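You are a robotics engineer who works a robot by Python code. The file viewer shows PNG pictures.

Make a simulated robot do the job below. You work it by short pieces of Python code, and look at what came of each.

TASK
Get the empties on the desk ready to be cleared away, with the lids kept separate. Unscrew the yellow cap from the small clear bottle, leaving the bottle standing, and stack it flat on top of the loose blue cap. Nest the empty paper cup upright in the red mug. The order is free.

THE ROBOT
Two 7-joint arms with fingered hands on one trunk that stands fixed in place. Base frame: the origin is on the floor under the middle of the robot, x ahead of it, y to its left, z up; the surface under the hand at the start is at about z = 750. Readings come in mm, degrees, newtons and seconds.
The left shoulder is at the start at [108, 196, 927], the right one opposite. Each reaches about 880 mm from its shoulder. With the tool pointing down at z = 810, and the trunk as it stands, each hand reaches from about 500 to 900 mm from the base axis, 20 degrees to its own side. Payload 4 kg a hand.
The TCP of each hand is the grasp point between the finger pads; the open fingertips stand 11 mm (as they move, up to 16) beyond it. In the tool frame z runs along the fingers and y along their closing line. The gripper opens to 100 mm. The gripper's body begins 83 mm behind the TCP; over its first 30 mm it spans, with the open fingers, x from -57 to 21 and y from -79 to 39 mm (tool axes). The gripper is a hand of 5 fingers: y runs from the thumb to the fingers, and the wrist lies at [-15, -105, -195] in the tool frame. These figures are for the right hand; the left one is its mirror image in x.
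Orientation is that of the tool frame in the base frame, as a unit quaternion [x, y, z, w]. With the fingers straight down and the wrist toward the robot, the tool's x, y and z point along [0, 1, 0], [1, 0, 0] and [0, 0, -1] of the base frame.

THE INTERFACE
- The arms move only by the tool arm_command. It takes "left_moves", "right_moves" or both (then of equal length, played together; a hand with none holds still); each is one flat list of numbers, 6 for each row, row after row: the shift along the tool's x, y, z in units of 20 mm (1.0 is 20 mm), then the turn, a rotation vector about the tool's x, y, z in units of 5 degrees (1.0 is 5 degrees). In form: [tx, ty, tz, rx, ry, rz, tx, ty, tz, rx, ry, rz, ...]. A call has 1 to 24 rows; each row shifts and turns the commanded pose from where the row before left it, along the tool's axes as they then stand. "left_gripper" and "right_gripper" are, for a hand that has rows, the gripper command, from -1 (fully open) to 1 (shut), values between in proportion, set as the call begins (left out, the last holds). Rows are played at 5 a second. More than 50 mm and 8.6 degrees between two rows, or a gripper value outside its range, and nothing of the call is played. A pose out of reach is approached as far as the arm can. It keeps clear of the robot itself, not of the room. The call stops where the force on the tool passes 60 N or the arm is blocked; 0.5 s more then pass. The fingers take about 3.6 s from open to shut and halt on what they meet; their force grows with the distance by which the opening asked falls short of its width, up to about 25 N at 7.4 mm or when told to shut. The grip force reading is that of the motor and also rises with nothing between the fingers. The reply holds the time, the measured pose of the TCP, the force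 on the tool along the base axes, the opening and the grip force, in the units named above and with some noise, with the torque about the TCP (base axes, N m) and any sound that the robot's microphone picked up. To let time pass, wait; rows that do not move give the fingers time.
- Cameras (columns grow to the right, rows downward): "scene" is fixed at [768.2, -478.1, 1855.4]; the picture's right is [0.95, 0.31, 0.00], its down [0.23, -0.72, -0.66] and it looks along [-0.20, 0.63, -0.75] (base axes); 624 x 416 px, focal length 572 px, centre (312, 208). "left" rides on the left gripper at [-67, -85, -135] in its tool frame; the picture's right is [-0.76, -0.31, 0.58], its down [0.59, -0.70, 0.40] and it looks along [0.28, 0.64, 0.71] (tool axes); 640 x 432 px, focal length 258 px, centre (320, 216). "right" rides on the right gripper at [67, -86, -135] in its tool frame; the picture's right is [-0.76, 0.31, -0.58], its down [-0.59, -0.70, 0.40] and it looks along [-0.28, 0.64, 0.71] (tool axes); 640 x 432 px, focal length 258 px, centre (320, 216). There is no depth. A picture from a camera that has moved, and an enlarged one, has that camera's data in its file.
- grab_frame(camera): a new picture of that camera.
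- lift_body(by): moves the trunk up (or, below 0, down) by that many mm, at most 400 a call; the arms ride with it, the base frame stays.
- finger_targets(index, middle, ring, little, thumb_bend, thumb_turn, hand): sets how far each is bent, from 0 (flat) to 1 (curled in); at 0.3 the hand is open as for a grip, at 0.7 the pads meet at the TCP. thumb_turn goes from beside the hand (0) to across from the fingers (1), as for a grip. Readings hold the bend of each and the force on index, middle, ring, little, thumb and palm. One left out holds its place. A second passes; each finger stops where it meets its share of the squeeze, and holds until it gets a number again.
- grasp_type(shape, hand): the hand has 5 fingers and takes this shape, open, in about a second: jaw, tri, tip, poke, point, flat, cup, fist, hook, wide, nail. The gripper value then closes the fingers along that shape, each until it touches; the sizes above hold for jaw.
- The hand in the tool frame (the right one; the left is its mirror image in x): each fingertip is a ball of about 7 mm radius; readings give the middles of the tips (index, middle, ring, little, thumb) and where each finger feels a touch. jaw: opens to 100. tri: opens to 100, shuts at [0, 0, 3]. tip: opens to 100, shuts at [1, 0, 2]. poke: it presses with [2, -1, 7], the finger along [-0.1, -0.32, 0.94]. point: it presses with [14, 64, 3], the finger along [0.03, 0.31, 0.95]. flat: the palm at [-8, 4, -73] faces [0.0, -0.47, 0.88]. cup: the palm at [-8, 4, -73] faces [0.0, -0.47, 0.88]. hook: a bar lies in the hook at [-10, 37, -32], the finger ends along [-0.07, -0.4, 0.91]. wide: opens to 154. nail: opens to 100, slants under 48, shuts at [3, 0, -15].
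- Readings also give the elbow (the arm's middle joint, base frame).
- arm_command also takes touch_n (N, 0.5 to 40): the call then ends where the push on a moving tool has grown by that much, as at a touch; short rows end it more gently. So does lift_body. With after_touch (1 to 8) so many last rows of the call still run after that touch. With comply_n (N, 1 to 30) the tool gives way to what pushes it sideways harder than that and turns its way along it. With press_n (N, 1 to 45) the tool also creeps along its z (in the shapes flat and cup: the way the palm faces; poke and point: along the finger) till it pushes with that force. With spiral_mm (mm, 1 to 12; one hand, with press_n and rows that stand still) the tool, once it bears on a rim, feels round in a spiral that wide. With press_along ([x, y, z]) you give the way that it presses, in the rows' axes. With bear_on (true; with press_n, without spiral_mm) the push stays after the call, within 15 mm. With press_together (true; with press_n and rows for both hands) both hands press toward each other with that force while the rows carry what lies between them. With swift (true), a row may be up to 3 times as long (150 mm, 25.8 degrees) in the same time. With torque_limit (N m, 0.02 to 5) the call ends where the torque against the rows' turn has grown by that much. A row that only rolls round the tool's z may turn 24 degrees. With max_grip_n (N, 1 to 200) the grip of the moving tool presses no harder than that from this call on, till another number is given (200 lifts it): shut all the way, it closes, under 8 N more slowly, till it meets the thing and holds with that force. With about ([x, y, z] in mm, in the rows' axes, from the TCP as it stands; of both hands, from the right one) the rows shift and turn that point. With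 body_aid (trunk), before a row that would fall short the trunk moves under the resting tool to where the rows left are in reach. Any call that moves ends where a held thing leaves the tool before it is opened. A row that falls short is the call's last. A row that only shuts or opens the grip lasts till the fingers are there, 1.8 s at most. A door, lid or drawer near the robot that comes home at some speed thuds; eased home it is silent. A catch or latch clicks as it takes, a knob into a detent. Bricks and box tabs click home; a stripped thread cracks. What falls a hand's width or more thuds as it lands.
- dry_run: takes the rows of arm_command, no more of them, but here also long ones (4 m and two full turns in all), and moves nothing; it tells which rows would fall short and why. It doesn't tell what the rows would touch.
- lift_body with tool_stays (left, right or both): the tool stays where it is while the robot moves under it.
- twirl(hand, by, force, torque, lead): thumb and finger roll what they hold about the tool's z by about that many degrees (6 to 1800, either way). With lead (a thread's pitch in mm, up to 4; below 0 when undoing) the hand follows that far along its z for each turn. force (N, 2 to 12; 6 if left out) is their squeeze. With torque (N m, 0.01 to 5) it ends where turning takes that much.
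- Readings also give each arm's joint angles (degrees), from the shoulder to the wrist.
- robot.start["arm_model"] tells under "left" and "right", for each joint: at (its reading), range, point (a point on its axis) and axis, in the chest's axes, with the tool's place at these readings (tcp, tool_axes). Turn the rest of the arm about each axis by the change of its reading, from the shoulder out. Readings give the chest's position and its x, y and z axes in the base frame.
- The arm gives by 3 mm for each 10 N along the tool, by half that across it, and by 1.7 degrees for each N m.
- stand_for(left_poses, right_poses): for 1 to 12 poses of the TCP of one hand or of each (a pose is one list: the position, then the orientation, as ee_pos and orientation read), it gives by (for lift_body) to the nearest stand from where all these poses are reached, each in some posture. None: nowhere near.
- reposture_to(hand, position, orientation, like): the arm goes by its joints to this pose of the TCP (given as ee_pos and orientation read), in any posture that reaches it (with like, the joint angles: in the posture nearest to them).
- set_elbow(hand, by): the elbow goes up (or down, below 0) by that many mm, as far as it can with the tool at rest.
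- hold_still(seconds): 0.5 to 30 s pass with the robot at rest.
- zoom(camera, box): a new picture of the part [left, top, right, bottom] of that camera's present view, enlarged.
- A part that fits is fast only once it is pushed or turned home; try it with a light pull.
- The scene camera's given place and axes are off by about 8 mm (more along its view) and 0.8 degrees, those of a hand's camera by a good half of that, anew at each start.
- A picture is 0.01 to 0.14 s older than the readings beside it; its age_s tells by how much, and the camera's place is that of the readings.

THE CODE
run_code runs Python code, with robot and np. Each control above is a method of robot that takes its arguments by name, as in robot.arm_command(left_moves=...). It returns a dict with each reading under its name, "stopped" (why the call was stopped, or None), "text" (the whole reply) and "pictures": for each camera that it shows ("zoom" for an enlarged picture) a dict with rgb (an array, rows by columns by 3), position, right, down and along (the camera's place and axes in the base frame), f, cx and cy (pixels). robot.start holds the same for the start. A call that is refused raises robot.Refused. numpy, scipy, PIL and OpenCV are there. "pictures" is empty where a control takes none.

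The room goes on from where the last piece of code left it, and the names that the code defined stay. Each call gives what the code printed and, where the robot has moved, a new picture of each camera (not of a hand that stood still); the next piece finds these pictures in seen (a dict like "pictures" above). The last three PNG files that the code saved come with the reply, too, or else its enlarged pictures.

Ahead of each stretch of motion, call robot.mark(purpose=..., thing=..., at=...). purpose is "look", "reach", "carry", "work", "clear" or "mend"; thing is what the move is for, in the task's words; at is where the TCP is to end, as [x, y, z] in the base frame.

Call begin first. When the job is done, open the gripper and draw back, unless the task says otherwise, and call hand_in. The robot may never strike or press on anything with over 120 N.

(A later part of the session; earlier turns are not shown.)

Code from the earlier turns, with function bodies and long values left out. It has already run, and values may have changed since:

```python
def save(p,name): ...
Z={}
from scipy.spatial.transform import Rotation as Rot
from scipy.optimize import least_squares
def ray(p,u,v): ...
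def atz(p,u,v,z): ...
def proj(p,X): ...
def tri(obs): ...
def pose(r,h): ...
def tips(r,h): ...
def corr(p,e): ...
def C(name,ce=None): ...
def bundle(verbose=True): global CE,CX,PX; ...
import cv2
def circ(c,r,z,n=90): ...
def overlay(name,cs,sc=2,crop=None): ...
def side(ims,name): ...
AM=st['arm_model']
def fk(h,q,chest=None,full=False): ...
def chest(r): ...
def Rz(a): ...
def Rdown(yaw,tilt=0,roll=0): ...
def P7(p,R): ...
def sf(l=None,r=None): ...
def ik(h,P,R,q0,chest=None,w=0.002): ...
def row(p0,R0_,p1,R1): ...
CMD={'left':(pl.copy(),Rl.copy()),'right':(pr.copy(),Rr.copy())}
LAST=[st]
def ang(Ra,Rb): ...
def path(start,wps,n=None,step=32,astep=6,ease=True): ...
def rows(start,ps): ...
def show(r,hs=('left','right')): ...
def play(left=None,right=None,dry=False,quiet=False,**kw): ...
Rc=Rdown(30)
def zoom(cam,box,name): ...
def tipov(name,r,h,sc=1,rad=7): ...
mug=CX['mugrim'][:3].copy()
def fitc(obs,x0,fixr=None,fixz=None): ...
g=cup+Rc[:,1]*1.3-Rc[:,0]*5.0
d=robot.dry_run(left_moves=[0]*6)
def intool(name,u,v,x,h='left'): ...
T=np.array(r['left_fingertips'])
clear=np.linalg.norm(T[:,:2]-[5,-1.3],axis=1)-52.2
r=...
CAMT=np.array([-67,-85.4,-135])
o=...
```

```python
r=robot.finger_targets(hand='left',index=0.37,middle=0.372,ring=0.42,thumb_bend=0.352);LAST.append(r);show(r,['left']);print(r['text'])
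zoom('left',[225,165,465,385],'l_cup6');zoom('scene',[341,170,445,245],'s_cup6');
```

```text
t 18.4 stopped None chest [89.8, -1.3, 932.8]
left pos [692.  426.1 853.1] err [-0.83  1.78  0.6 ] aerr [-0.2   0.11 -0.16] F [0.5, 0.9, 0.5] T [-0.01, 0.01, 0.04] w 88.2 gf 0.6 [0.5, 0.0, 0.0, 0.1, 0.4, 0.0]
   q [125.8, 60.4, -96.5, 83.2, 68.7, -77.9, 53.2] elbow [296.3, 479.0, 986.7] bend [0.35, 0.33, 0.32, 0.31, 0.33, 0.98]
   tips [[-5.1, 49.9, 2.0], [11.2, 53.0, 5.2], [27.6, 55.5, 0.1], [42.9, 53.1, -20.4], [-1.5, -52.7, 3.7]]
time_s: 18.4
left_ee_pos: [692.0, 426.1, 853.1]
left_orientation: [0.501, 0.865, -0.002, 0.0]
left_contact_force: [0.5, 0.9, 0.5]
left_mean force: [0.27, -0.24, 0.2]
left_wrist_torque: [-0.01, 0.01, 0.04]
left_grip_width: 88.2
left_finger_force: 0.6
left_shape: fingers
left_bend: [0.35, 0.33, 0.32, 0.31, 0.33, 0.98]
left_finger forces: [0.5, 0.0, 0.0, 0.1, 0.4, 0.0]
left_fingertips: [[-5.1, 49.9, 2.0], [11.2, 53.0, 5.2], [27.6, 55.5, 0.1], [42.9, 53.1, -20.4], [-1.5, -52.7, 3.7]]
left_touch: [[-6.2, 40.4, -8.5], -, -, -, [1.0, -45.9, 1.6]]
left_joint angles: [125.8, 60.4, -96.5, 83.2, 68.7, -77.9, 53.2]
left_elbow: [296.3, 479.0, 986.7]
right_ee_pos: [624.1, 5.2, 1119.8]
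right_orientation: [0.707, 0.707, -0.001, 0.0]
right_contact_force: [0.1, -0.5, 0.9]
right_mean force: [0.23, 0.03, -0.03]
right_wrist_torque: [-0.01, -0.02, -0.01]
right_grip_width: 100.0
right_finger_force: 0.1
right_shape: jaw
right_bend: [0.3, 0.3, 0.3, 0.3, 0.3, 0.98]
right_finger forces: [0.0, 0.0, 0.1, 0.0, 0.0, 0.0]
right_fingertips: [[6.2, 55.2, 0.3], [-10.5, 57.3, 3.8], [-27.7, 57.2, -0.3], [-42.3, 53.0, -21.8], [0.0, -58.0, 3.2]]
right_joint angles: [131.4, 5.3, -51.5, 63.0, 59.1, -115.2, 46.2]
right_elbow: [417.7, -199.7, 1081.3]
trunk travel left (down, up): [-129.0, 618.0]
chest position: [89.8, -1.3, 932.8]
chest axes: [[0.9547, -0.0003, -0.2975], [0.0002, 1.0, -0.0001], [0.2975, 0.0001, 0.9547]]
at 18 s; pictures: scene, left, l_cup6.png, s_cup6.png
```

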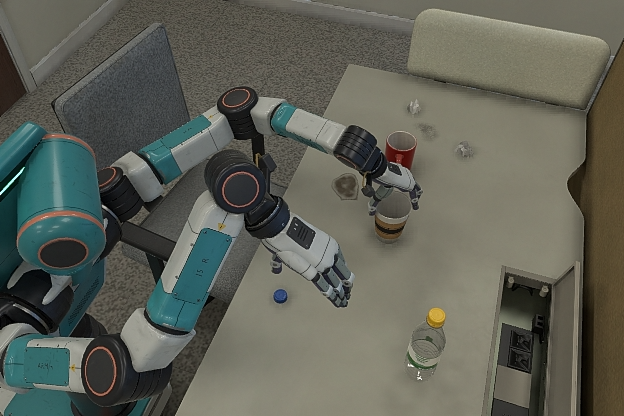

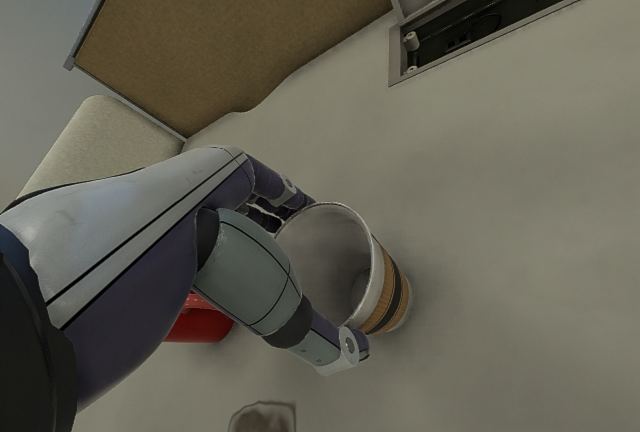

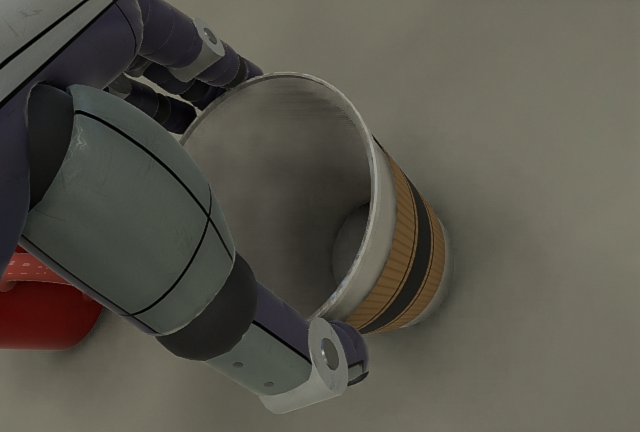

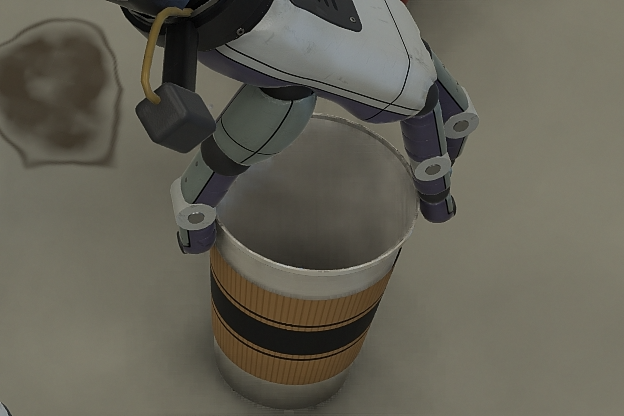

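```python
r=robot.finger_targets(hand='left',middle=0.372,ring=0.42);LAST.append(r);show(r,['left']);print(r.get('left_touch'),r['left_mean force'])
zoom('left',[225,165,465,385],'l_cup6');zoom('scene',[341,170,445,245],'s_cup6');
```

```text
t 19.3 stopped None chest [89.8, -1.3, 932.8]
left pos [692.  426.1 853.1] err [-0.83  1.78  0.6 ] aerr [-0.2   0.11 -0.16] F [0.3, -0.1, 0.1] T [-0.02, -0.02, -0.02] w 85.5 gf 1.7 [1.4, 0.1, 0.0, 0.0, 1.5, 0.0]
   q [125.8, 60.4, -96.5, 83.2, 68.7, -77.9, 53.3] elbow [296.3, 479.0, 986.7] bend [0.36, 0.34, 0.36, 0.31, 0.35, 0.98]
   tips [[-6.1, 49.7, 1.8], [11.1, 51.8, 4.4], [28.3, 50.0, 0.5], [42.9, 53.1, -20.4], [0.2, -52.6, 3.2]]
[[-6.2, 38.7, -9.3], None, None, None, [1.7, -45.5, 2.1]] [-0.04, 0.17, -0.04]
at 19 s; pictures: scene, l_cup6.png, s_cup6.png
```

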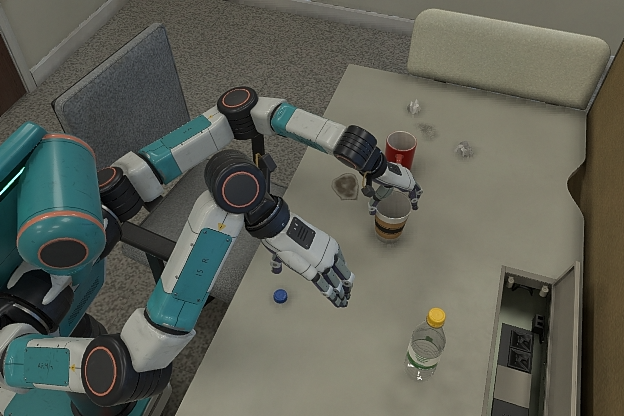

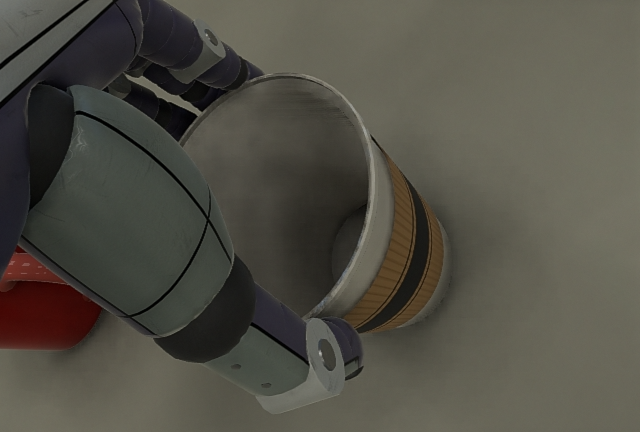

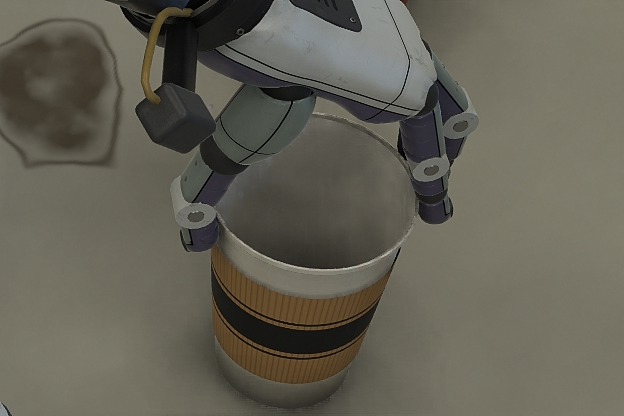

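```python
r=robot.hold_still(seconds=1.0);LAST.append(r);show(r,['left']);print(r.get('left_touch'),r['left_mean force'])
zoom('left',[225,165,465,385],'l_cup6');zoom('scene',[341,170,445,245],'s_cup6');
```

```text
t 20.3 stopped None chest [89.8, -1.3, 932.8]
left pos [692.  426.1 853.1] err [-0.83  1.78  0.6 ] aerr [-0.2   0.11 -0.16] F [0.2, -0.7, 0.1] T [-0.01, 0.0, -0.01] w 84.8 gf 0.8 [1.0, 0.1, 0.1, 0.0, 1.1, 0.0]
   q [125.8, 60.4, -96.5, 83.2, 68.7, -77.9, 53.3] elbow [296.3, 479.0, 986.7] bend [0.36, 0.34, 0.36, 0.31, 0.35, 0.98]
   tips [[-6.0, 47.5, 2.2], [11.1, 51.8, 4.4], [27.5, 50.3, 1.1], [42.9, 53.1, -20.4], [0.2, -52.6, 3.2]]
[[-6.2, 38.4, -9.2], None, None, None, [1.1, -45.0, 2.3]] [-0.15, 0.32, 0.37]
at 20 s; pictures: scene, l_cup6.png, s_cup6.png
```

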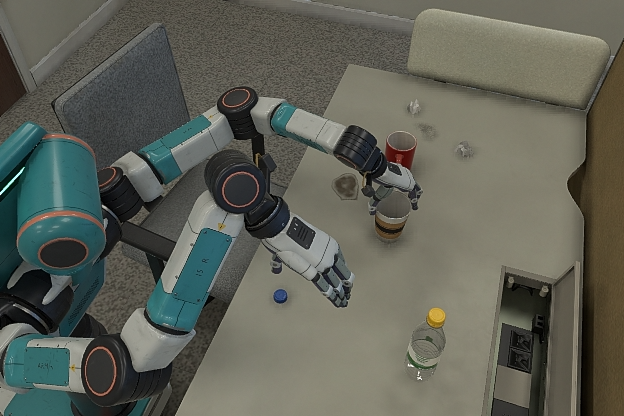

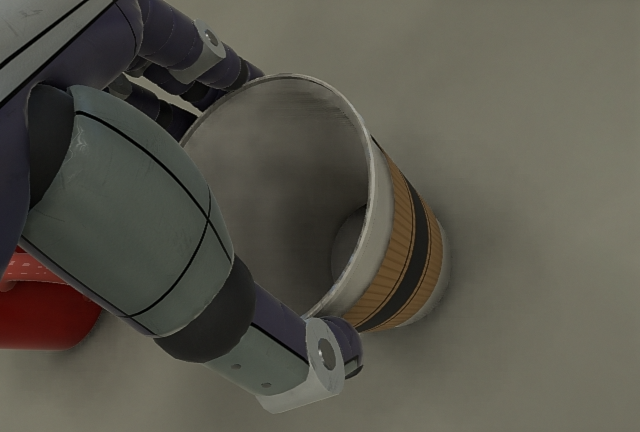

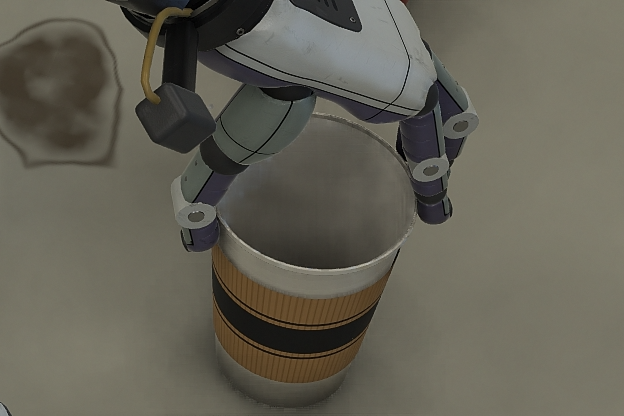

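```python
r=robot.finger_targets(hand='left',middle=0.395,ring=0.45);LAST.append(r);show(r,['left']);print(r.get('left_touch'),r['left_mean force'])
zoom('left',[225,165,465,385],'l_cup6');zoom('scene',[341,170,445,245],'s_cup6');
```

```text
t 22.3 stopped None chest [90.0, -1.4, 932.8]
left pos [692.4 425.9 851.7] err [-0.43  1.58 -0.8 ] aerr [-0.2   0.11 -0.26] F [-0.2, 0.1, -0.3] T [0.0, -0.04, 0.02] w 83.7 gf 0.3 [0.5, 0.0, 0.0, 0.0, 0.2, 0.0]
   q [125.6, 60.4, -96.5, 83.1, 68.6, -77.7, 53.3] elbow [293.8, 478.2, 987.3] bend [0.4, 0.37, 0.35, 0.31, 0.35, 0.98]
   tips [[-6.7, 46.1, 1.8], [10.6, 47.7, 3.7], [27.1, 50.8, 0.9], [42.9, 53.1, -20.4], [0.2, -52.6, 3.2]]
[[-4.8, 37.7, -9.6], None, None, None, [2.0, -45.1, 1.7]] [-0.09, -0.19, 0.65]
at 22 s; pictures: scene, l_cup6.png, s_cup6.png
```

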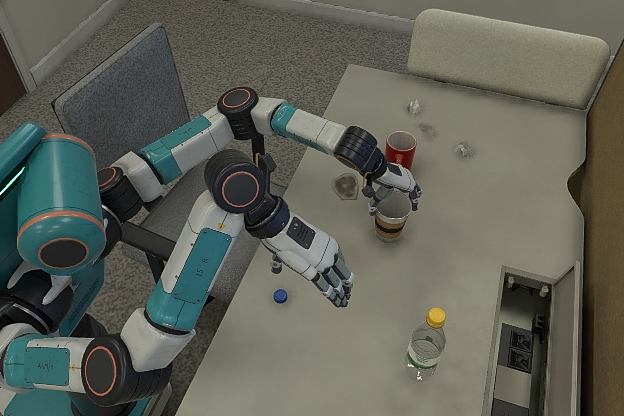

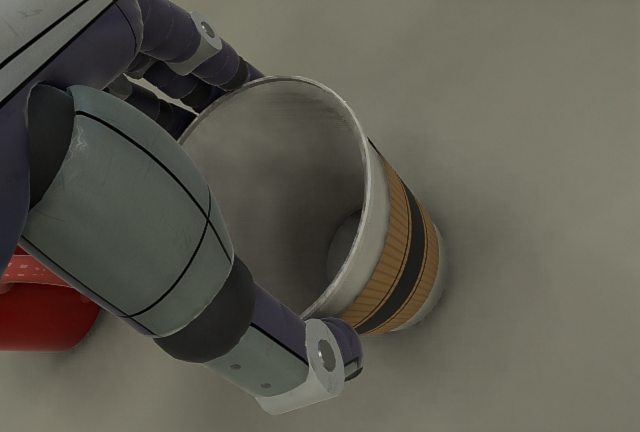

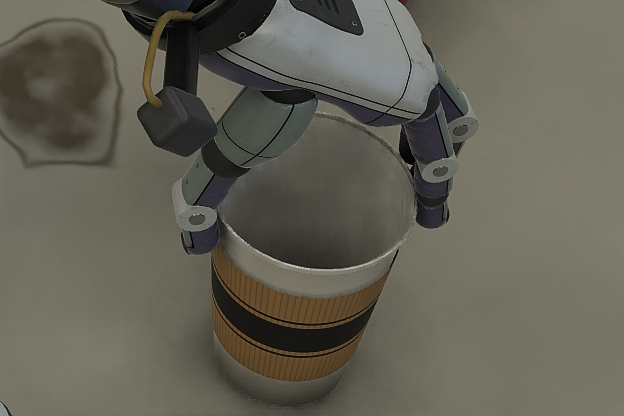

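```python
r=play(left=[CMD['left']],max_grip_n=6);print(r.get('left_touch'))
r=robot.finger_targets(hand='left',middle=0.38,ring=0.42,thumb_bend=0.378);LAST.append(r);show(r,['left']);print(r.get('left_touch'),r['left_mean force'])
zoom('left',[225,165,465,385],'l_cup6');zoom('scene',[341,170,445,245],'s_cup6');
```

```text
t 23.8 stopped None chest [90.4, -1.2, 932.7]
left pos [692.5 425.9 851.7] err [-0.33  1.58 -0.8 ] aerr [-0.2   0.11 -0.26] F [0.2, -1.0, 0.6] T [0.01, 0.02, 0.0] w 81.9 gf 2.1 [1.5, 0.0, 0.0, 0.1, 1.3, 0.0]
   q [125.7, 60.5, -96.4, 83.3, 68.6, -77.8, 53.3] elbow [293.8, 478.2, 987.3] bend [0.41, 0.39, 0.42, 0.31, 0.35, 0.98]
   tips [[-5.9, 45.2, 2.2], [10.7, 46.4, 4.6], [27.5, 42.9, 0.5], [42.9, 53.1, -20.4], [0.2, -52.6, 3.2]]
  >> left joints allow a turn about the tool's z of [90.0, -90.0]
[[-6.0, 37.1, -10.0], None, None, None, [2.1, -44.8, 1.7]]
t 24.6 stopped None chest [89.8, -1.3, 932.8]
left pos [691.7 427.  852.4] err [-1.13  2.68 -0.1 ] aerr [-0.2   0.11 -0.16] F [-0.4, -0.9, 0.1] T [-0.02, 0.01, -0.02] w 81.3 gf 2.8 [2.6, 0.1, 0.0, 0.0, 2.5, 0.0]
   q [125.7, 60.4, -96.4, 83.1, 68.6, -77.9, 53.2] elbow [296.2, 479.7, 983.8] bend [0.37, 0.38, 0.42, 0.31, 0.38, 0.99]
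   tips [[-6.6, 47.8, 2.2], [12.0, 47.3, 4.1], [27.5, 42.9, 0.5], [42.9, 53.1, -20.4], [0.3, -48.3, 3.0]]
[[-5.7, 39.5, -7.6], None, None, None, [0.9, -41.7, 2.4]] [0.05, -0.29, 0.33]
at 25 s; pictures: scene, l_cup6.png, s_cup6.png
```

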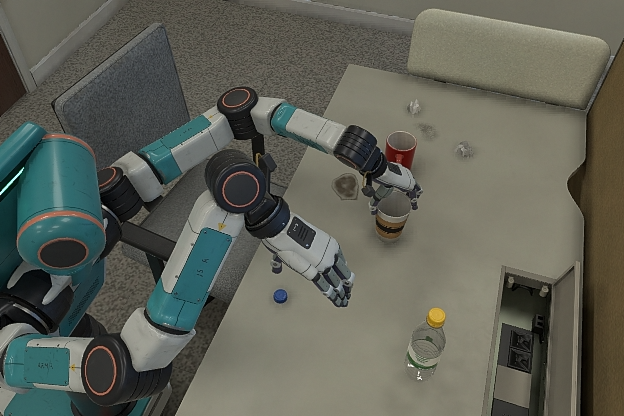

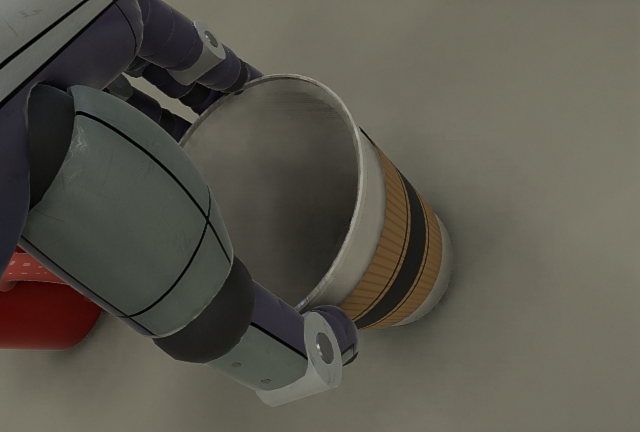

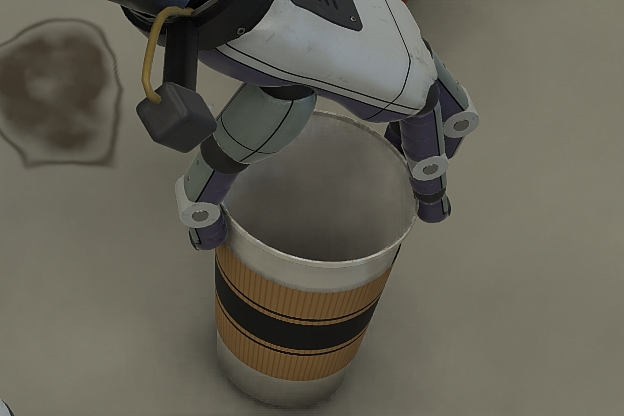

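```python
robot.mark(purpose='carry',thing='empty paper cup',at=[float(mug[0]),float(mug[1]),910.])
p0=CMD['left'][0]
r=play(left=path(CMD['left'],[(p0+[0,0,25],Rc),(p0+[-12,35,95],Rdown(33))],n=9));print(r.get('left_touch'))
zoom('left',[225,165,465,385],'l_cup7')
u,v=proj(C('s_all'),CMD['left'][0]-[0,0,40]);zoom('scene',[int(u-55),int(v-40),int(u+55),int(v+40)],'s_cup7');
```

```text
t 26.9 stopped None chest [90.3, -0.2, 930.5]
left pos [678.5 460.2 948.5] err [-2.33  0.88  1.  ] aerr [ 0.06  0.36 -0.23] F [-0.4, 0.1, 0.2] T [0.01, 0.01, -0.01] w 79.5 gf 2.1 [2.3, 0.1, 0.1, 0.0, 2.2, 0.0]
   q [135.4, 57.8, -94.8, 73.5, 71.9, -86.8, 44.9] elbow [293.8, 469.3, 1019.5] bend [0.38, 0.38, 0.42, 0.31, 0.38, 0.99]
   tips [[-5.1, 45.7, 3.6], [12.0, 47.3, 4.1], [27.5, 42.9, 0.5], [42.9, 53.1, -20.4], [0.3, -48.3, 3.0]]
  >> left joints allow a turn about the tool's z of [80.0, -80.0]
[[-5.2, 37.7, -8.0], None, None, None, [0.3, -41.8, 2.1]]
at 27 s; pictures: scene, left, l_cup7.png, s_cup7.png
```

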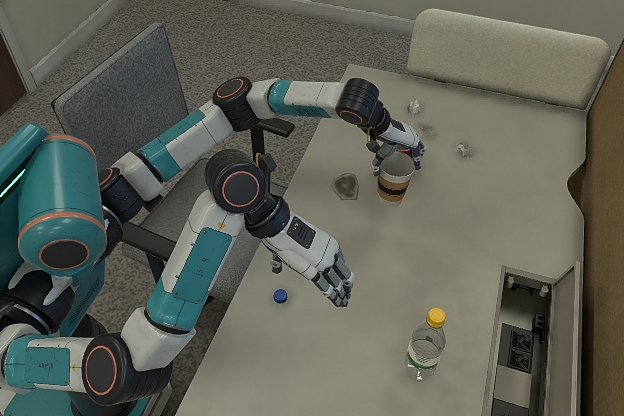

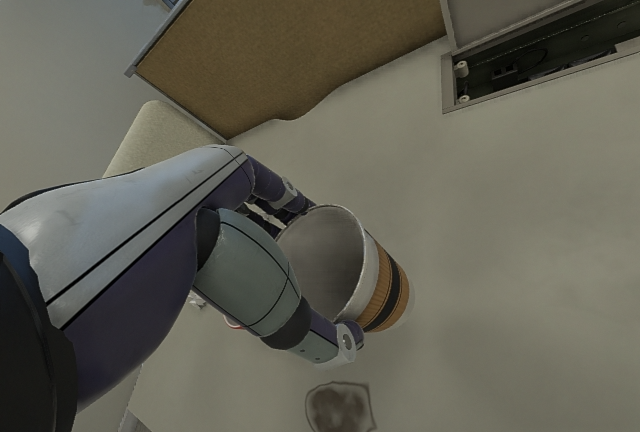

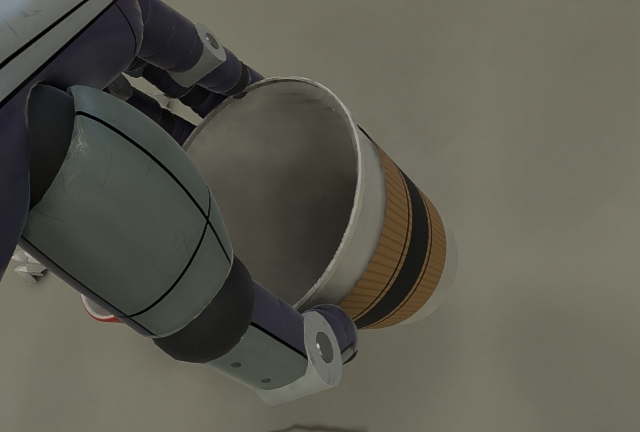

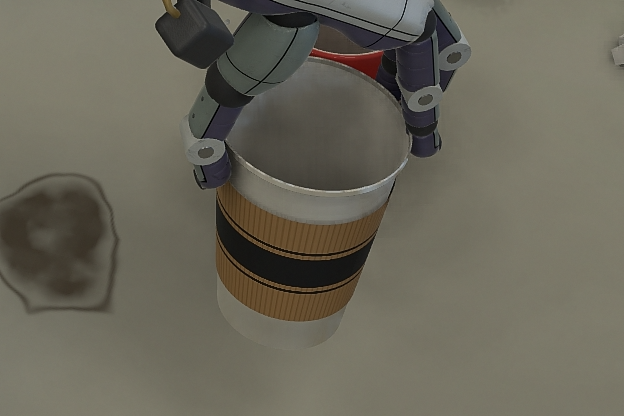

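```python
def circ3(c,ax,r,n=70):
    ax=ax/np.linalg.norm(ax);a=np.cross(ax,[0,1,0.]);a/=np.linalg.norm(a);b=np.cross(ax,a);t=np.linspace(0,2*np.pi,n)[:,None]
    return c+r*(a*np.cos(t)+b*np.sin(t))
def ov3(name,cs,sc=2,crop=None):
    p=C(name);im=cv2.resize(np.asarray(p['rgb']).astype(np.uint8),None,fx=sc,fy=sc,interpolation=cv2.INTER_CUBIC)
    im=np.clip((im.astype(float)-20)*1.7,0,255).astype(np.uint8)
    for X in cs:
        for u,v in proj(p,X): cv2.circle(im,(int(round((u+.5)*sc-.5)),int(round((v+.5)*sc-.5))),1,(0,255,255),-1)
    if crop: im=im[crop[1]*sc:crop[3]*sc,crop[0]*sc:crop[2]*sc]
    return im
def cres(name,pts,c,ax,r):
    out=[]
    for u,v in pts:
        o,d=ray(C(name),u,v);X=o+d*((c-o)@ax)/(d@ax);out.append(np.linalg.norm(X-c)-r)
    return out
def fitcup(obs,x0):
    def f(x):
        ax=np.array([x[3],x[4],1.]);ax/=np.linalg.norm(ax);e=[]
        for name,dep,rad,pts in obs: e+=cres(name,pts,x[:3]-ax*dep,ax,rad)
        return e
    s=least_squares(f,x0);ax=np.array([s.x[3],s.x[4],1.]);ax/=np.linalg.norm(ax);return s.x[:3],ax,s.fun
obs=[('l_cup7',0,45,[(184,146),(210,113),(255,82),(285,76),(325,88),(350,118),(360,160),(357,215),(338,262),(305,302)]),
('s_cup7',0,45,[(230,150),(260,177),(320,195),(375,187),(403,165),(395,98),(355,70),(310,58)]),
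('l_cup7',111,29.5,[(452,230),(458,262),(450,293),(425,318)]),
('s_cup7',111,29.5,[(222,310),(245,337),(285,349),(320,343),(339,326)])]
c,ax,e=fitcup(obs,[680,465,956,0,0]);print(c,ax,e)
p,R=CMD['left'];print('rim in tool',R.T@(c-p),'bottom in tool',R.T@(c-111*ax-p))
cs=[circ3(c,ax,45),circ3(c-111*ax,ax,29.5)]
side([ov3('l_cup7',cs,crop=[150,40,480,380]),ov3('s_cup7',cs,crop=[170,20,480,380])],'o1.png')
```

```text
[675.64 465.34 954.7 ] [0.01 0.06 1.  ] [-1.43 -1.12  0.18  0.77  1.3   1.19  0.29 -0.05 -1.12 -2.71 -1.2   0.18  0.52 -0.77 -2.8  -3.89 -2.23 -0.35  1.8   0.42 -0.63 -1.81 -1.74 -1.73
 -1.8  -1.54 -1.27]
rim in tool [ 7.88 -1.07 -7.2 ] bottom in tool [  2.9   -6.11 103.58]
at 27 s; pictures: o1.png
```

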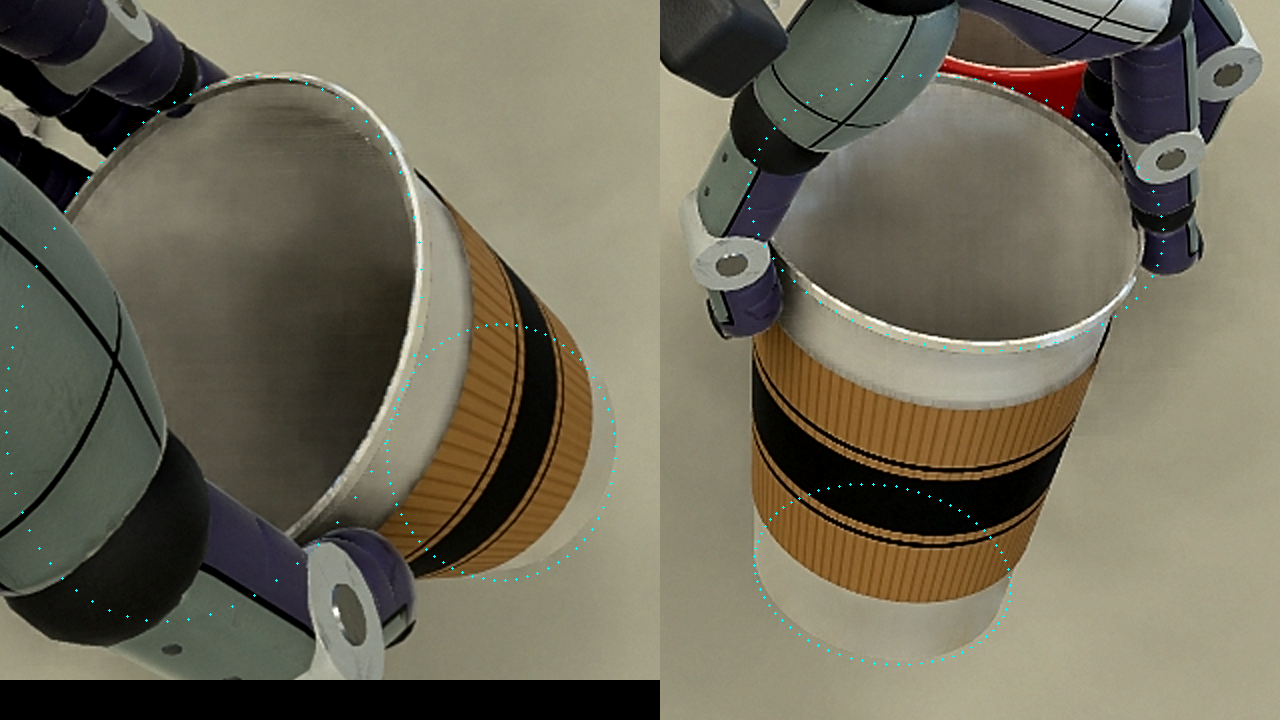

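```python
bt=np.array([2.6,-5.3,103.3]);axt=np.array([7.9,-1.1,-7.2])-np.array([2.9,-6.1,103.6]);axt/=np.linalg.norm(axt)
def align(a,b):
    v=np.cross(a,b);s=np.linalg.norm(v);return Rot.from_rotvec(v/max(s,1e-9)*np.arctan2(s,a@b)).as_matrix()
Rfix=align(axt,np.array([0,0,-1.]))
def cup_pose(b,yaw,tilt=0):
    R=Rdown(yaw,tilt)@Rfix;return np.array(b,float)-R@bt,R
A=cup_pose([mug[0],mug[1],860],44,2.5);M=cup_pose([668,570,866],38,2.5);E=cup_pose([mug[0],mug[1],805],44,0)
for x in(M,A,E): print(x[0],ik('left',*x,LAST[-1]['left_joint angles']))
ps=path(CMD['left'],[M,A],step=24)
play(left=ps,dry=True)
r=play(left=ps);print(r.get('left_touch'))
zoom('left',[265,175,465,385],'l_cup8')
u,v=proj(C('s_all'),CMD['left'][0]-[0,0,80]);zoom('scene',[int(u-55),int(v-42),int(u+55),int(v+42)],'s_cup8');
```

```text
[669.43 561.91 969.14] (array([137.29,  60.47, -96.27,  63.99,  66.17, -82.56,  36.47]), np.float64(1.987589659782694e-05), np.float64(6.875437896811823e-06))
[658.62 658.5  963.14] (array([136.33,  57.76, -97.13,  43.61,  66.55, -76.42,  25.72]), np.float64(9.902851504528488e-05), np.float64(3.873328894350449e-05))
[661.86 661.62 908.21] (array([131.  ,  59.95, -97.39,  45.62,  68.47, -73.59,  27.66]), np.float64(8.753666206378416e-05), np.float64(3.265115984202329e-05))
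every row is in reach
left fingertips at the last pose, as now bent (base frame): [[693.0, 687.0, 964.0], [683.0, 700.0, 964.0], [668.0, 709.0, 968.0], [664.0, 725.0, 990.0], [623.0, 626.0, 956.0]]
t 29.5 stopped None chest [89.8, 0.7, 932.1]
left pos [656.4 657.2 965.1] err [-2.22 -1.3   1.96] aerr [-0.14  0.14 -0.15] F [-0.3, 0.0, -0.5] T [-0.03, 0.01, -0.03] w 79.3 gf 1.7 [2.1, 0.1, 0.0, 0.0, 2.2, 0.1]
   q [135.2, 57.8, -93.7, 43.5, 64.7, -77.6, 25.0] elbow [295.9, 471.5, 1021.4] bend [0.38, 0.38, 0.42, 0.31, 0.38, 0.99]
   tips [[-5.1, 45.7, 3.6], [12.0, 47.3, 4.1], [27.5, 42.9, 0.5], [42.9, 53.1, -20.4], [0.3, -48.3, 3.0]]
  >> left joints allow a turn about the tool's z of [30.0, -40.0]
[[-4.9, 38.5, -7.4], None, None, None, [1.4, -41.8, 2.2]]
at 29 s; pictures: scene, left, l_cup8.png, s_cup8.png
```

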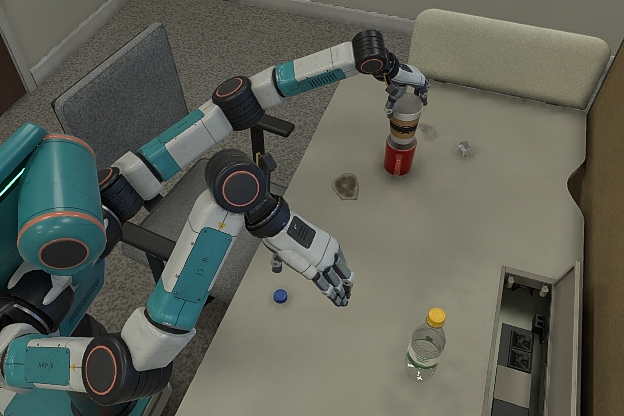

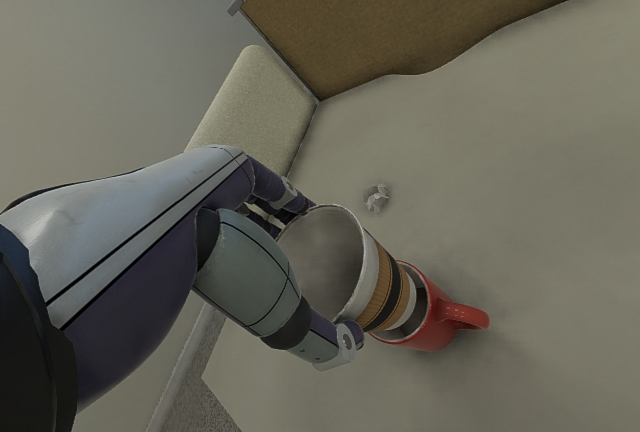

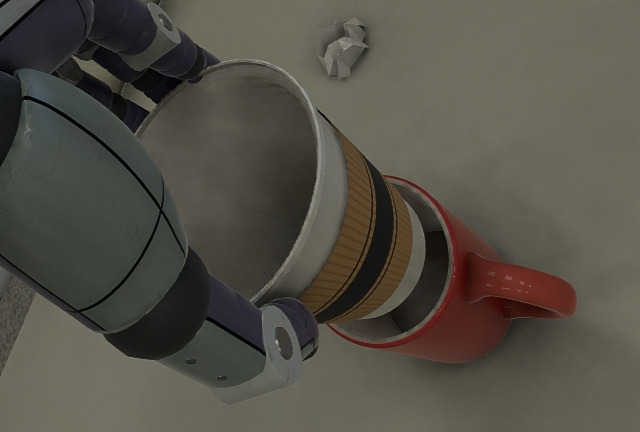

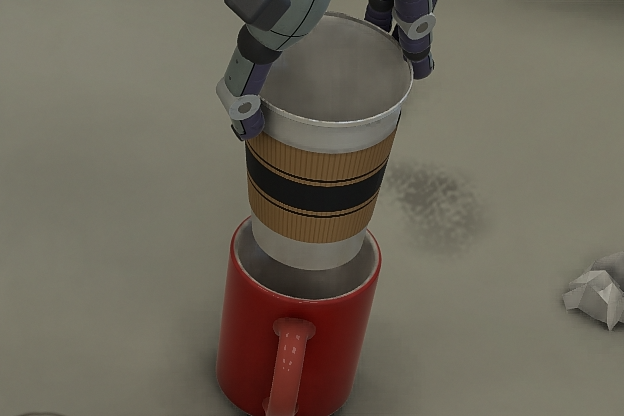

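```python
ob=[('l_cup8',[(408,204),(420,224),(425,250),(420,277),(405,299),(385,314),(365,319)]),('s_cup8',[(253,236),(263,251),(282,264),(308,270),(335,267),(353,257),(362,245)])]
om=[('l_cup8',[(388,180),(415,190),(438,214),(451,248),(448,287),(428,322),(398,341),(370,345),(345,336)]),('s_cup8',[(250,219),(235,240),(240,265),(262,286),(310,302),(345,296),(370,279),(379,256),(368,232)])]
cb=fitc(ob,[656,666,860,28]);cm=fitc(om,[656,666,847,37]);print(cb,cm,cb[0]-cm[0])
for i in(0,1): print(fitc(ob[i:i+1],cb[0],None,cb[0][2]),fitc(om[i:i+1],cm[0],None,cm[0][2]))
up=np.array([0,0,1.]);cs=[circ3(cb[0][:3],up,cb[0][3]),circ3(cm[0][:3],up,cm[0][3])]
side([ov3('l_cup8',cs,3,crop=[300,150,500,380]),ov3('s_cup8',cs,3,crop=[210,150,410,340])],'o1.png')
```

```text
(array([656.14, 662.72, 863.66,  29.03]), np.float64(0.1863541479221357)) (array([656.28, 667.38, 846.16,  38.12]), np.float64(0.6359511559250443)) [-0.13 -4.66 17.5  -9.09]
(array([656.31, 663.28, 863.66,  29.47]), np.float64(0.12082652999179018)) (array([655.58, 666.99, 846.16,  38.01]), np.float64(0.15796179973140217))
(array([656.08, 662.59, 863.66,  28.95]), np.float64(0.16220991872065765)) (array([656.93, 667.54, 846.16,  37.99]), np.float64(0.3799891375925918))
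at 29 s; pictures: o1.png
```

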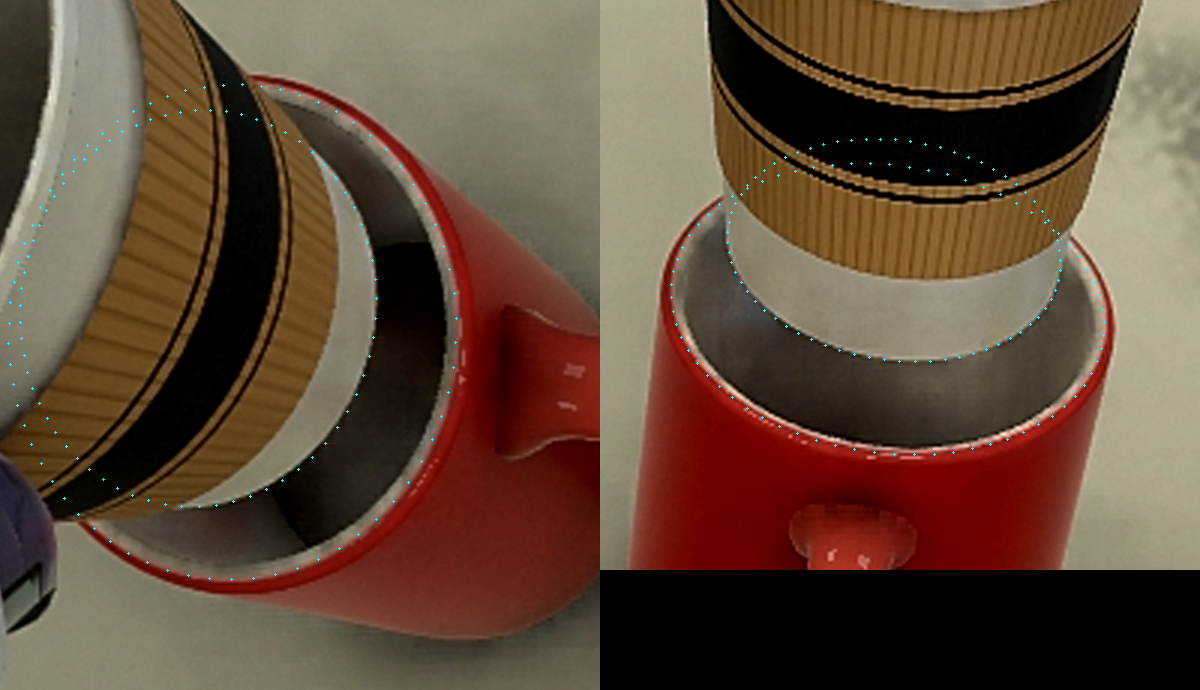

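```python
bx,by=mug[0]-0.2,mug[1]+3.2
r=play(left=path(CMD['left'],[cup_pose([bx,by,848],44,2),cup_pose([bx,by,812],44,0)],n=7),quiet=True);show(r,['left']);print(r.get('left_touch'))
if not r['stopped']:
    r=play(left=path(CMD['left'],[cup_pose([bx,by,788],44,0)],n=12,ease=False),touch_n=1.2);print(r.get('left_touch'))
zoom('left',[265,175,465,385],'l_cup9')
u,v=proj(C('s_all'),CMD['left'][0]-[0,0,65]);zoom('scene',[int(u-55),int(v-42),int(u+55),int(v+42)],'s_cup9');
```

```text
t 31.4 stopped None chest [89.7, 0.8, 932.3]
left pos [660.1 664.5 916.2] err [-1.56 -0.32  0.99] aerr [-0.01  0.15 -0.3 ] F [0.4, -1.0, 0.1] T [0.02, 0.02, 0.0] w 79.3 gf 2.8 [2.2, 0.0, 0.0, 0.0, 2.2, 0.0]
   q [131.5, 59.1, -96.3, 43.5, 68.2, -74.3, 25.8] elbow [298.0, 478.1, 1008.4] bend [0.38, 0.38, 0.42, 0.31, 0.38, 0.99]
   tips [[-5.1, 45.7, 3.6], [12.0, 47.3, 4.1], [27.5, 42.9, 0.5], [42.9, 53.1, -20.4], [0.3, -48.3, 3.0]]
  >> left joints allow a turn about the tool's z of [30.0, -40.0]
[[-4.9, 37.5, -8.3], None, None, None, [1.0, -41.9, 1.5]]
t 33.5 stopped stopped in row 8 (left hand): the force on the tool changed by as much as was asked; the commanded pose now lies on the row's line, as far along as the tool got chest [89.6, 0.8, 932.3]
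left pos [661.8 664.2 903. ] err [ 0.14 -0.62 11.79] aerr [-0.01  0.15 -0.3 ] F [0.3, 0.3, 0.0] T [0.02, -0.01, 0.0] w 79.3 gf 2.5 [2.7, 0.0, 0.0, 0.1, 2.2, 0.0]
   q [130.1, 60.3, -96.0, 45.5, 67.9, -73.5, 27.1] elbow [293.9, 481.0, 1000.6] bend [0.38, 0.38, 0.42, 0.31, 0.38, 0.99]
   tips [[-5.1, 45.7, 3.6], [12.0, 47.3, 4.1], [27.5, 42.9, 0.5], [42.9, 53.1, -20.4], [0.3, -48.3, 3.0]]
  >> left joints allow a turn about the tool's z of [30.0, -40.0]
  >> stopped in row 8 (left hand) the force on the tool changed by as much as was asked; the commanded pose now lies on the row's line, as far along as the tool got
[[-4.4, 38.7, -7.3], None, None, None, [1.0, -41.2, 2.1]]
at 34 s; pictures: scene, left, l_cup9.png, s_cup9.png
```

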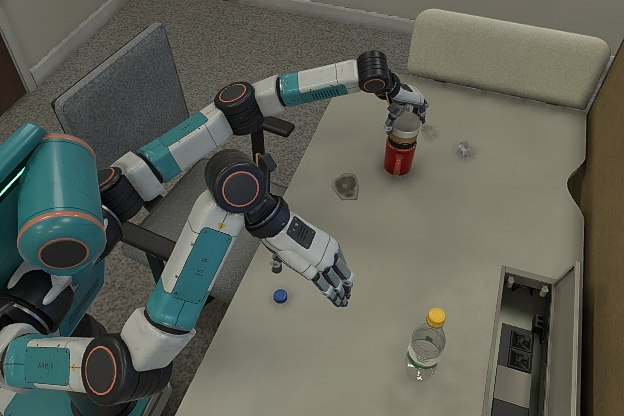

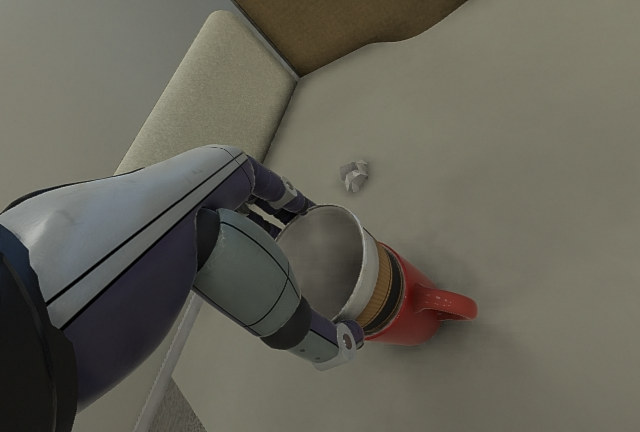

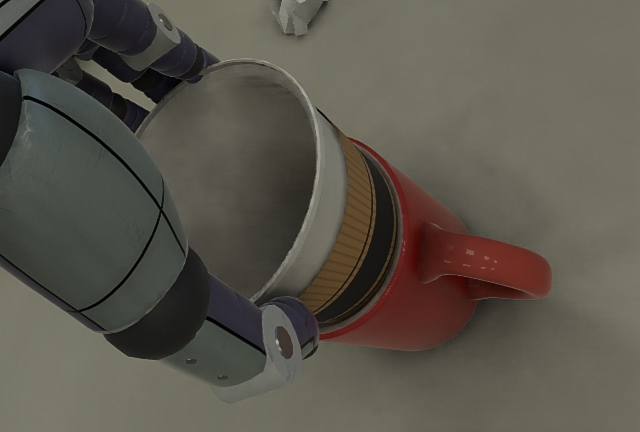

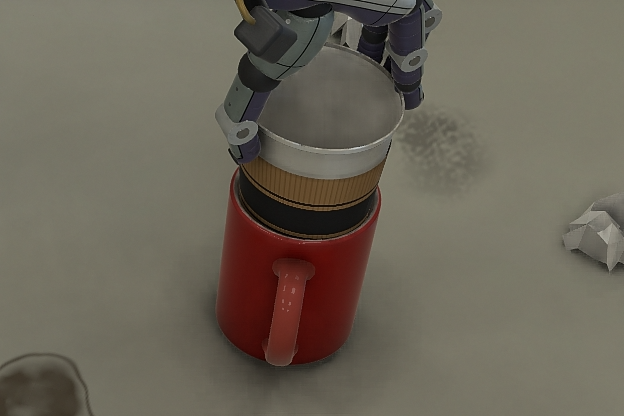

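```python
pe,Re=cup_pose([bx,by,799.3],44,0);CMD['left']=(pe,Re);print(pe)
def Rside(a,pitch=0):
    a=np.radians(a);R=np.array([[0,0,1],[np.sin(a),-np.cos(a),0],[np.cos(a),np.sin(a),0]]).T
    return R@Rot.from_euler('y',-pitch,degrees=True).as_matrix()
def sim(h,ps,q,every=3):
    q=np.array(q,float)
    for i,(p,R) in enumerate(ps):
        q,e,ea=ik(h,p,R,q)
        if i%every==0 or i==len(ps)-1:
            pts=fk(h,q,full=True)[2];print(i,np.round(p),np.round(q),round(e,1),'elbow',np.round(pts[3]),'wrist',np.round(pts[5]))
    return q
bot=np.array([830.0,102.0,860.])
for a in(55,70):
    Rs_=Rside(a);gb=bot+Rs_[:,2]*3+Rs_[:,1]*0.7
    psr=path(CMD['right'],[(gb-Rs_[:,2]*125+[0,0,45],Rside(a,15)),(gb-Rs_[:,2]*70,Rs_)],n=22)
    print(a);q=sim('right',psr+[(gb,Rs_),(gb+[-39,5,0],Rs_)],LAST[-1]['right_joint angles']);play(right=psr,dry=True)
for lean in(0,3):
    for yaw in(-60,-50,-40,0,40,50,60):
        q,e,ea=ik('left',np.array([791,107,963.]),Rdown(yaw,lean),[130,20,-90,50,80,-80,25]);print(lean,yaw,np.round(q),round(e,1))
```

```text
[661.66 664.82 902.51]
55
0 [ 627.    3. 1114.] [ 130.    6.  -51.   65.   59. -115.   48.] 0.0 elbow [ 419. -210. 1077.] wrist [ 520.  -16. 1308.]
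3 [ 646.    3. 1083.] [ 121.   12.  -47.   77.   56. -109.   61.] 0.0 elbow [ 435. -243. 1029.] wrist [ 524.  -45. 1262.]
6 [ 667.    2. 1047.] [ 111.   16.  -44.   88.   52. -102.   73.] 0.0 elbow [ 442. -271.  971.] wrist [ 528.  -71. 1204.]
9 [ 691.    2. 1010.] [101.  19. -42.  96.  45. -93.  84.] 0.0 elbow [ 440. -291.  911.] wrist [ 534.  -89. 1138.]
12 [716.   2. 972.] [ 89.  21. -40. 101.  35. -82.  94.] 0.0 elbow [ 428. -301.  849.] wrist [ 543.  -99. 1067.]
15 [742.   2. 932.] [ 78.  20. -38. 103.  23. -70. 105.] 0.0 elbow [ 408. -297.  790.] wrist [ 554. -100.  992.]
18 [770.   8. 892.] [ 68.  16. -36.  99.   9. -55. 114.] 0.0 elbow [ 383. -275.  734.] wrist [572. -91. 912.]
21 [792.  47. 860.] [ 62.   7. -34.  89.  -5. -38. 121.] 0.0 elbow [ 367. -222.  700.] wrist [594. -53. 845.]
23 [793. 109. 860.] [ 64.  -0. -37.  83. -13. -38. 127.] 0.0 elbow [ 376. -177.  710.] wrist [595.  10. 845.]
every row is in reach
right fingertips at the last pose, as now bent (base frame): [[836.0, 17.0, 868.0], [840.0, 19.0, 851.0], [838.0, 16.0, 834.0], [823.0, 1.0, 819.0], [746.0, 84.0, 862.0]]
70
0 [ 630.    2. 1114.] [ 130.    6.  -51.   65.   59. -114.   47.] 0.0 elbow [ 419. -210. 1078.] wrist [ 524.  -17. 1308.]
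3 [ 664.   -4. 1081.] [ 121.   11.  -47.   72.   58. -107.   56.] 0.0 elbow [ 435. -242. 1029.] wrist [ 549.  -59. 1263.]
6 [ 697.   -9. 1044.] [111.  16. -43.  79.  55. -97.  63.] 0.0 elbow [ 442. -270.  972.] wrist [ 571.  -96. 1205.]
9 [ 726.  -11. 1007.] [101.  19. -39.  84.  52. -86.  70.] 0.0 elbow [ 440. -290.  912.] wrist [ 589. -125. 1139.]
12 [752. -12. 969.] [ 90.  21. -35.  88.  48. -73.  76.] 0.0 elbow [ 429. -300.  851.] wrist [ 604. -145. 1067.]
15 [776. -13. 930.] [ 79.  20. -31.  89.  44. -60.  81.] 0.0 elbow [ 410. -297.  794.] wrist [ 617. -156.  990.]
18 [796.  -4. 890.] [ 70.  16. -28.  86.  41. -43.  83.] 0.0 elbow [ 389. -277.  744.] wrist [ 631. -151.  909.]
21 [808.  39. 860.] [ 65.   9. -28.  80.  39. -29.  82.] 0.0 elbow [ 380. -235.  717.] wrist [ 642. -108.  845.]
23 [793. 110. 860.] [ 63.  -1. -27.  79.  25. -31.  86.] 0.0 elbow [ 375. -176.  709.] wrist [627. -38. 845.]
every row is in reach
right fingertips at the last pose, as now bent (base frame): [[859.0, 22.0, 868.0], [862.0, 25.0, 851.0], [861.0, 21.0, 834.0], [850.0, 3.0, 819.0], [754.0, 63.0, 862.0]]
0 -60 [126.   6. -73.  11. 104. -85. -50.] 7.4
0 -50 [126.   5. -70.  11.  97. -84. -41.] 1.5
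0 -40 [124.  13. -75.  30.  96. -79. -21.] 0.0
0 0 [129.  17. -89.  49.  81. -78.  33.] 0.0
0 40 [130.   2. -97.  32.  73. -92.  65.] 0.0
0 50 [128.  -9. -92.  11.  64. -94.  63.] 0.8
0 60 [128. -10. -91.  11.  61. -98.  72.] 6.6
3 -60 [125.   6. -71.  11. 105. -85. -51.] 5.0
3 -50 [124.  11. -71.  23. 100. -81. -35.] 0.0
3 -40 [123.  17. -75.  38.  96. -76. -17.] 0.0
3 0 [129.  19. -89.  55.  78. -76.  37.] 0.0
3 40 [131.   4. -97.  38.  70. -92.  69.] 0.0
3 50 [ 122.   -5.  -60.   23.   29. -101.   65.] 0.0
3 60 [128. -11. -90.  11.  57. -97.  72.] 5.0
at 34 s; pictures: scene
```

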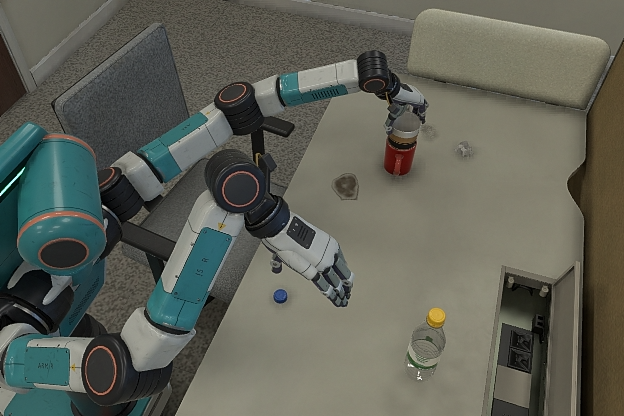

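```python
def ik_el(h,P,R,q0,ez):
    rg=np.array(AM[h]['range']);q0=np.clip(q0,rg[:,0]+.1,rg[:,1]-.1)
    def f(q):
        p,r,pts=fk(h,q,full=True);return np.concatenate([p-P,np.degrees(Rot.from_matrix(r.T@R).as_rotvec())*3,[0.2*(pts[3][2]-ez)]])
    s=least_squares(f,q0,bounds=(rg[:,0],rg[:,1]),max_nfev=100);return s.x,np.linalg.norm(s.fun)
qr=np.array(LAST[-1]['right_joint angles'])
for a in(55,65,75):
    Rs_=Rside(a);gb=bot+Rs_[:,2]*3+Rs_[:,1]*0.7;pre=gb-Rs_[:,2]*80+[0,0,8]
    for q5 in(-60,30,100):
        q,e=ik_el('right',pre,Rs_,[105,25,-90,85,q5,-30,90-q5],930);print(a,np.round(q),round(e,1),np.round(fk('right',q,full=True)[2][3]))
```

```text
55 [ 93.  28. -81.  92.  -6. -45. 172.] 17.3 [ 418. -331.  855.]
55 [ 93.  28. -81.  92.  -6. -45. 172.] 17.3 [ 418. -331.  855.]
55 [ 109.   27. -106.   91.  164.   48.   23.] 6.4 [ 428. -325.  928.]
65 [ 95.  30. -82.  86.  -3. -27. 172.] 15.3 [ 414. -343.  864.]
65 [ 95.  30. -82.  86.  -3. -27. 172.] 15.3 [ 414. -343.  864.]
65 [ 109.   29. -105.   86.  158.   31.   29.] 0.0 [ 423. -338.  930.]
75 [ 97.  30. -84.  76.  -1.  -8. 172.] 13.1 [ 417. -341.  873.]
75 [ 109.   29. -107.   76.  126.   17.   61.] 0.0 [ 424. -335.  930.]
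75 [ 109.   29. -107.   76.  126.   17.   61.] 0.0 [ 424. -335.  930.]
at 34 s; pictures: none, as the robot has not moved
```

```python
HP=np.array([[x,y,z] for x in(-58,-20,24) for y in(-68,-30,0,30,67) for z in(-127,-60,11)]+[[85,-100,-135],[-15,-105,-195]],float)
def clr(q):
    p,R,pts=fk('right',q,full=True);X=p+HP@R.T
    d=np.hypot(np.maximum(np.linalg.norm(X[:,:2]-bot[:2],axis=1)-32,0),np.maximum(X[:,2]-965,0));return p,d.min(),X[:,2].min(),pts[3]
for a in(80,):
    Rs_=Rside(a);gb=bot+Rs_[:,2]*3+Rs_[:,1]*0.7;preb=gb-Rs_[:,2]*115+[0,0,10]
    qb,e=ik_el('right',preb,Rs_,[109,29,-107,76,110,17,70],935);print(a,preb,np.round(qb),e)
    for t in np.linspace(0,1,13):
        p,d,zm,el=clr(qr+(qb-qr)*t);print(np.round(p),round(d),round(zm),np.round(el))
    sim('right',path((preb,Rs_),[(gb,Rs_)],n=6)+[(gb+[-20,3,0],Rs_),(gb+[-39,5,0],Rs_)],qb,1)
```

```text
80 [811.24  -8.42 870.  ] [ 111.   32. -109.   72.   83.   16.  104.] 9.392304913406467e-14
[ 624.    5. 1121.] 191 1110 [ 415. -203. 1086.]
[ 663.   20. 1104.] 159 1082 [ 420. -215. 1074.]
[ 697.   33. 1086.] 133 1054 [ 424. -227. 1063.]
[ 728.   44. 1067.] 110 1026 [ 428. -239. 1050.]
[ 754.   53. 1047.] 83 998 [ 431. -251. 1038.]
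[ 776.   60. 1026.] 55 971 [ 432. -263. 1025.]
[ 793.   63. 1004.] 31 944 [ 433. -276. 1012.]
[806.  62. 982.] 17 918 [ 433. -288.  999.]
[815.  58. 959.] 8 893 [ 432. -301.  986.]
[820.  49. 936.] 3 870 [ 430. -314.  973.]
[821.  35. 914.] 19 849 [ 426. -326.  960.]
[818.  16. 891.] 41 829 [ 422. -339.  947.]
[811.  -8. 870.] 69 812 [ 416. -351.  935.]
0 [813.   2. 869.] [ 110.   30. -108.   71.   85.   15.  102.] 0.0 elbow [ 420. -345.  932.] wrist [ 676. -172.  854.]
1 [817.  22. 867.] [ 109.   28. -106.   70.   88.   14.   99.] 0.0 elbow [ 426. -330.  926.] wrist [ 679. -151.  852.]
2 [821.  48. 865.] [ 107.   24. -104.   67.   91.   13.   94.] 0.0 elbow [ 434. -310.  919.] wrist [ 684. -126.  850.]
3 [826.  74. 863.] [ 106.   21. -103.   64.   94.   12.   91.] 0.0 elbow [ 441. -289.  914.] wrist [ 688. -100.  848.]
4 [829.  95. 861.] [102.  18. -95.  61.  91.   8.  88.] 0.0 elbow [ 443. -272.  893.] wrist [692. -79. 846.]
5 [831. 105. 860.] [102.  16. -95.  59.  92.   8.  87.] 0.0 elbow [ 445. -262.  892.] wrist [694. -69. 845.]
6 [811. 108. 860.] [ 107.   18. -105.   67.  115.   15.   71.] 0.0 elbow [ 444. -274.  919.] wrist [674. -66. 845.]
7 [792. 110. 860.] [ 111.   19. -111.   73.  125.   19.   65.] 0.0 elbow [ 442. -283.  936.] wrist [655. -64. 845.]
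at 34 s; pictures: none, as the robot has not moved
```

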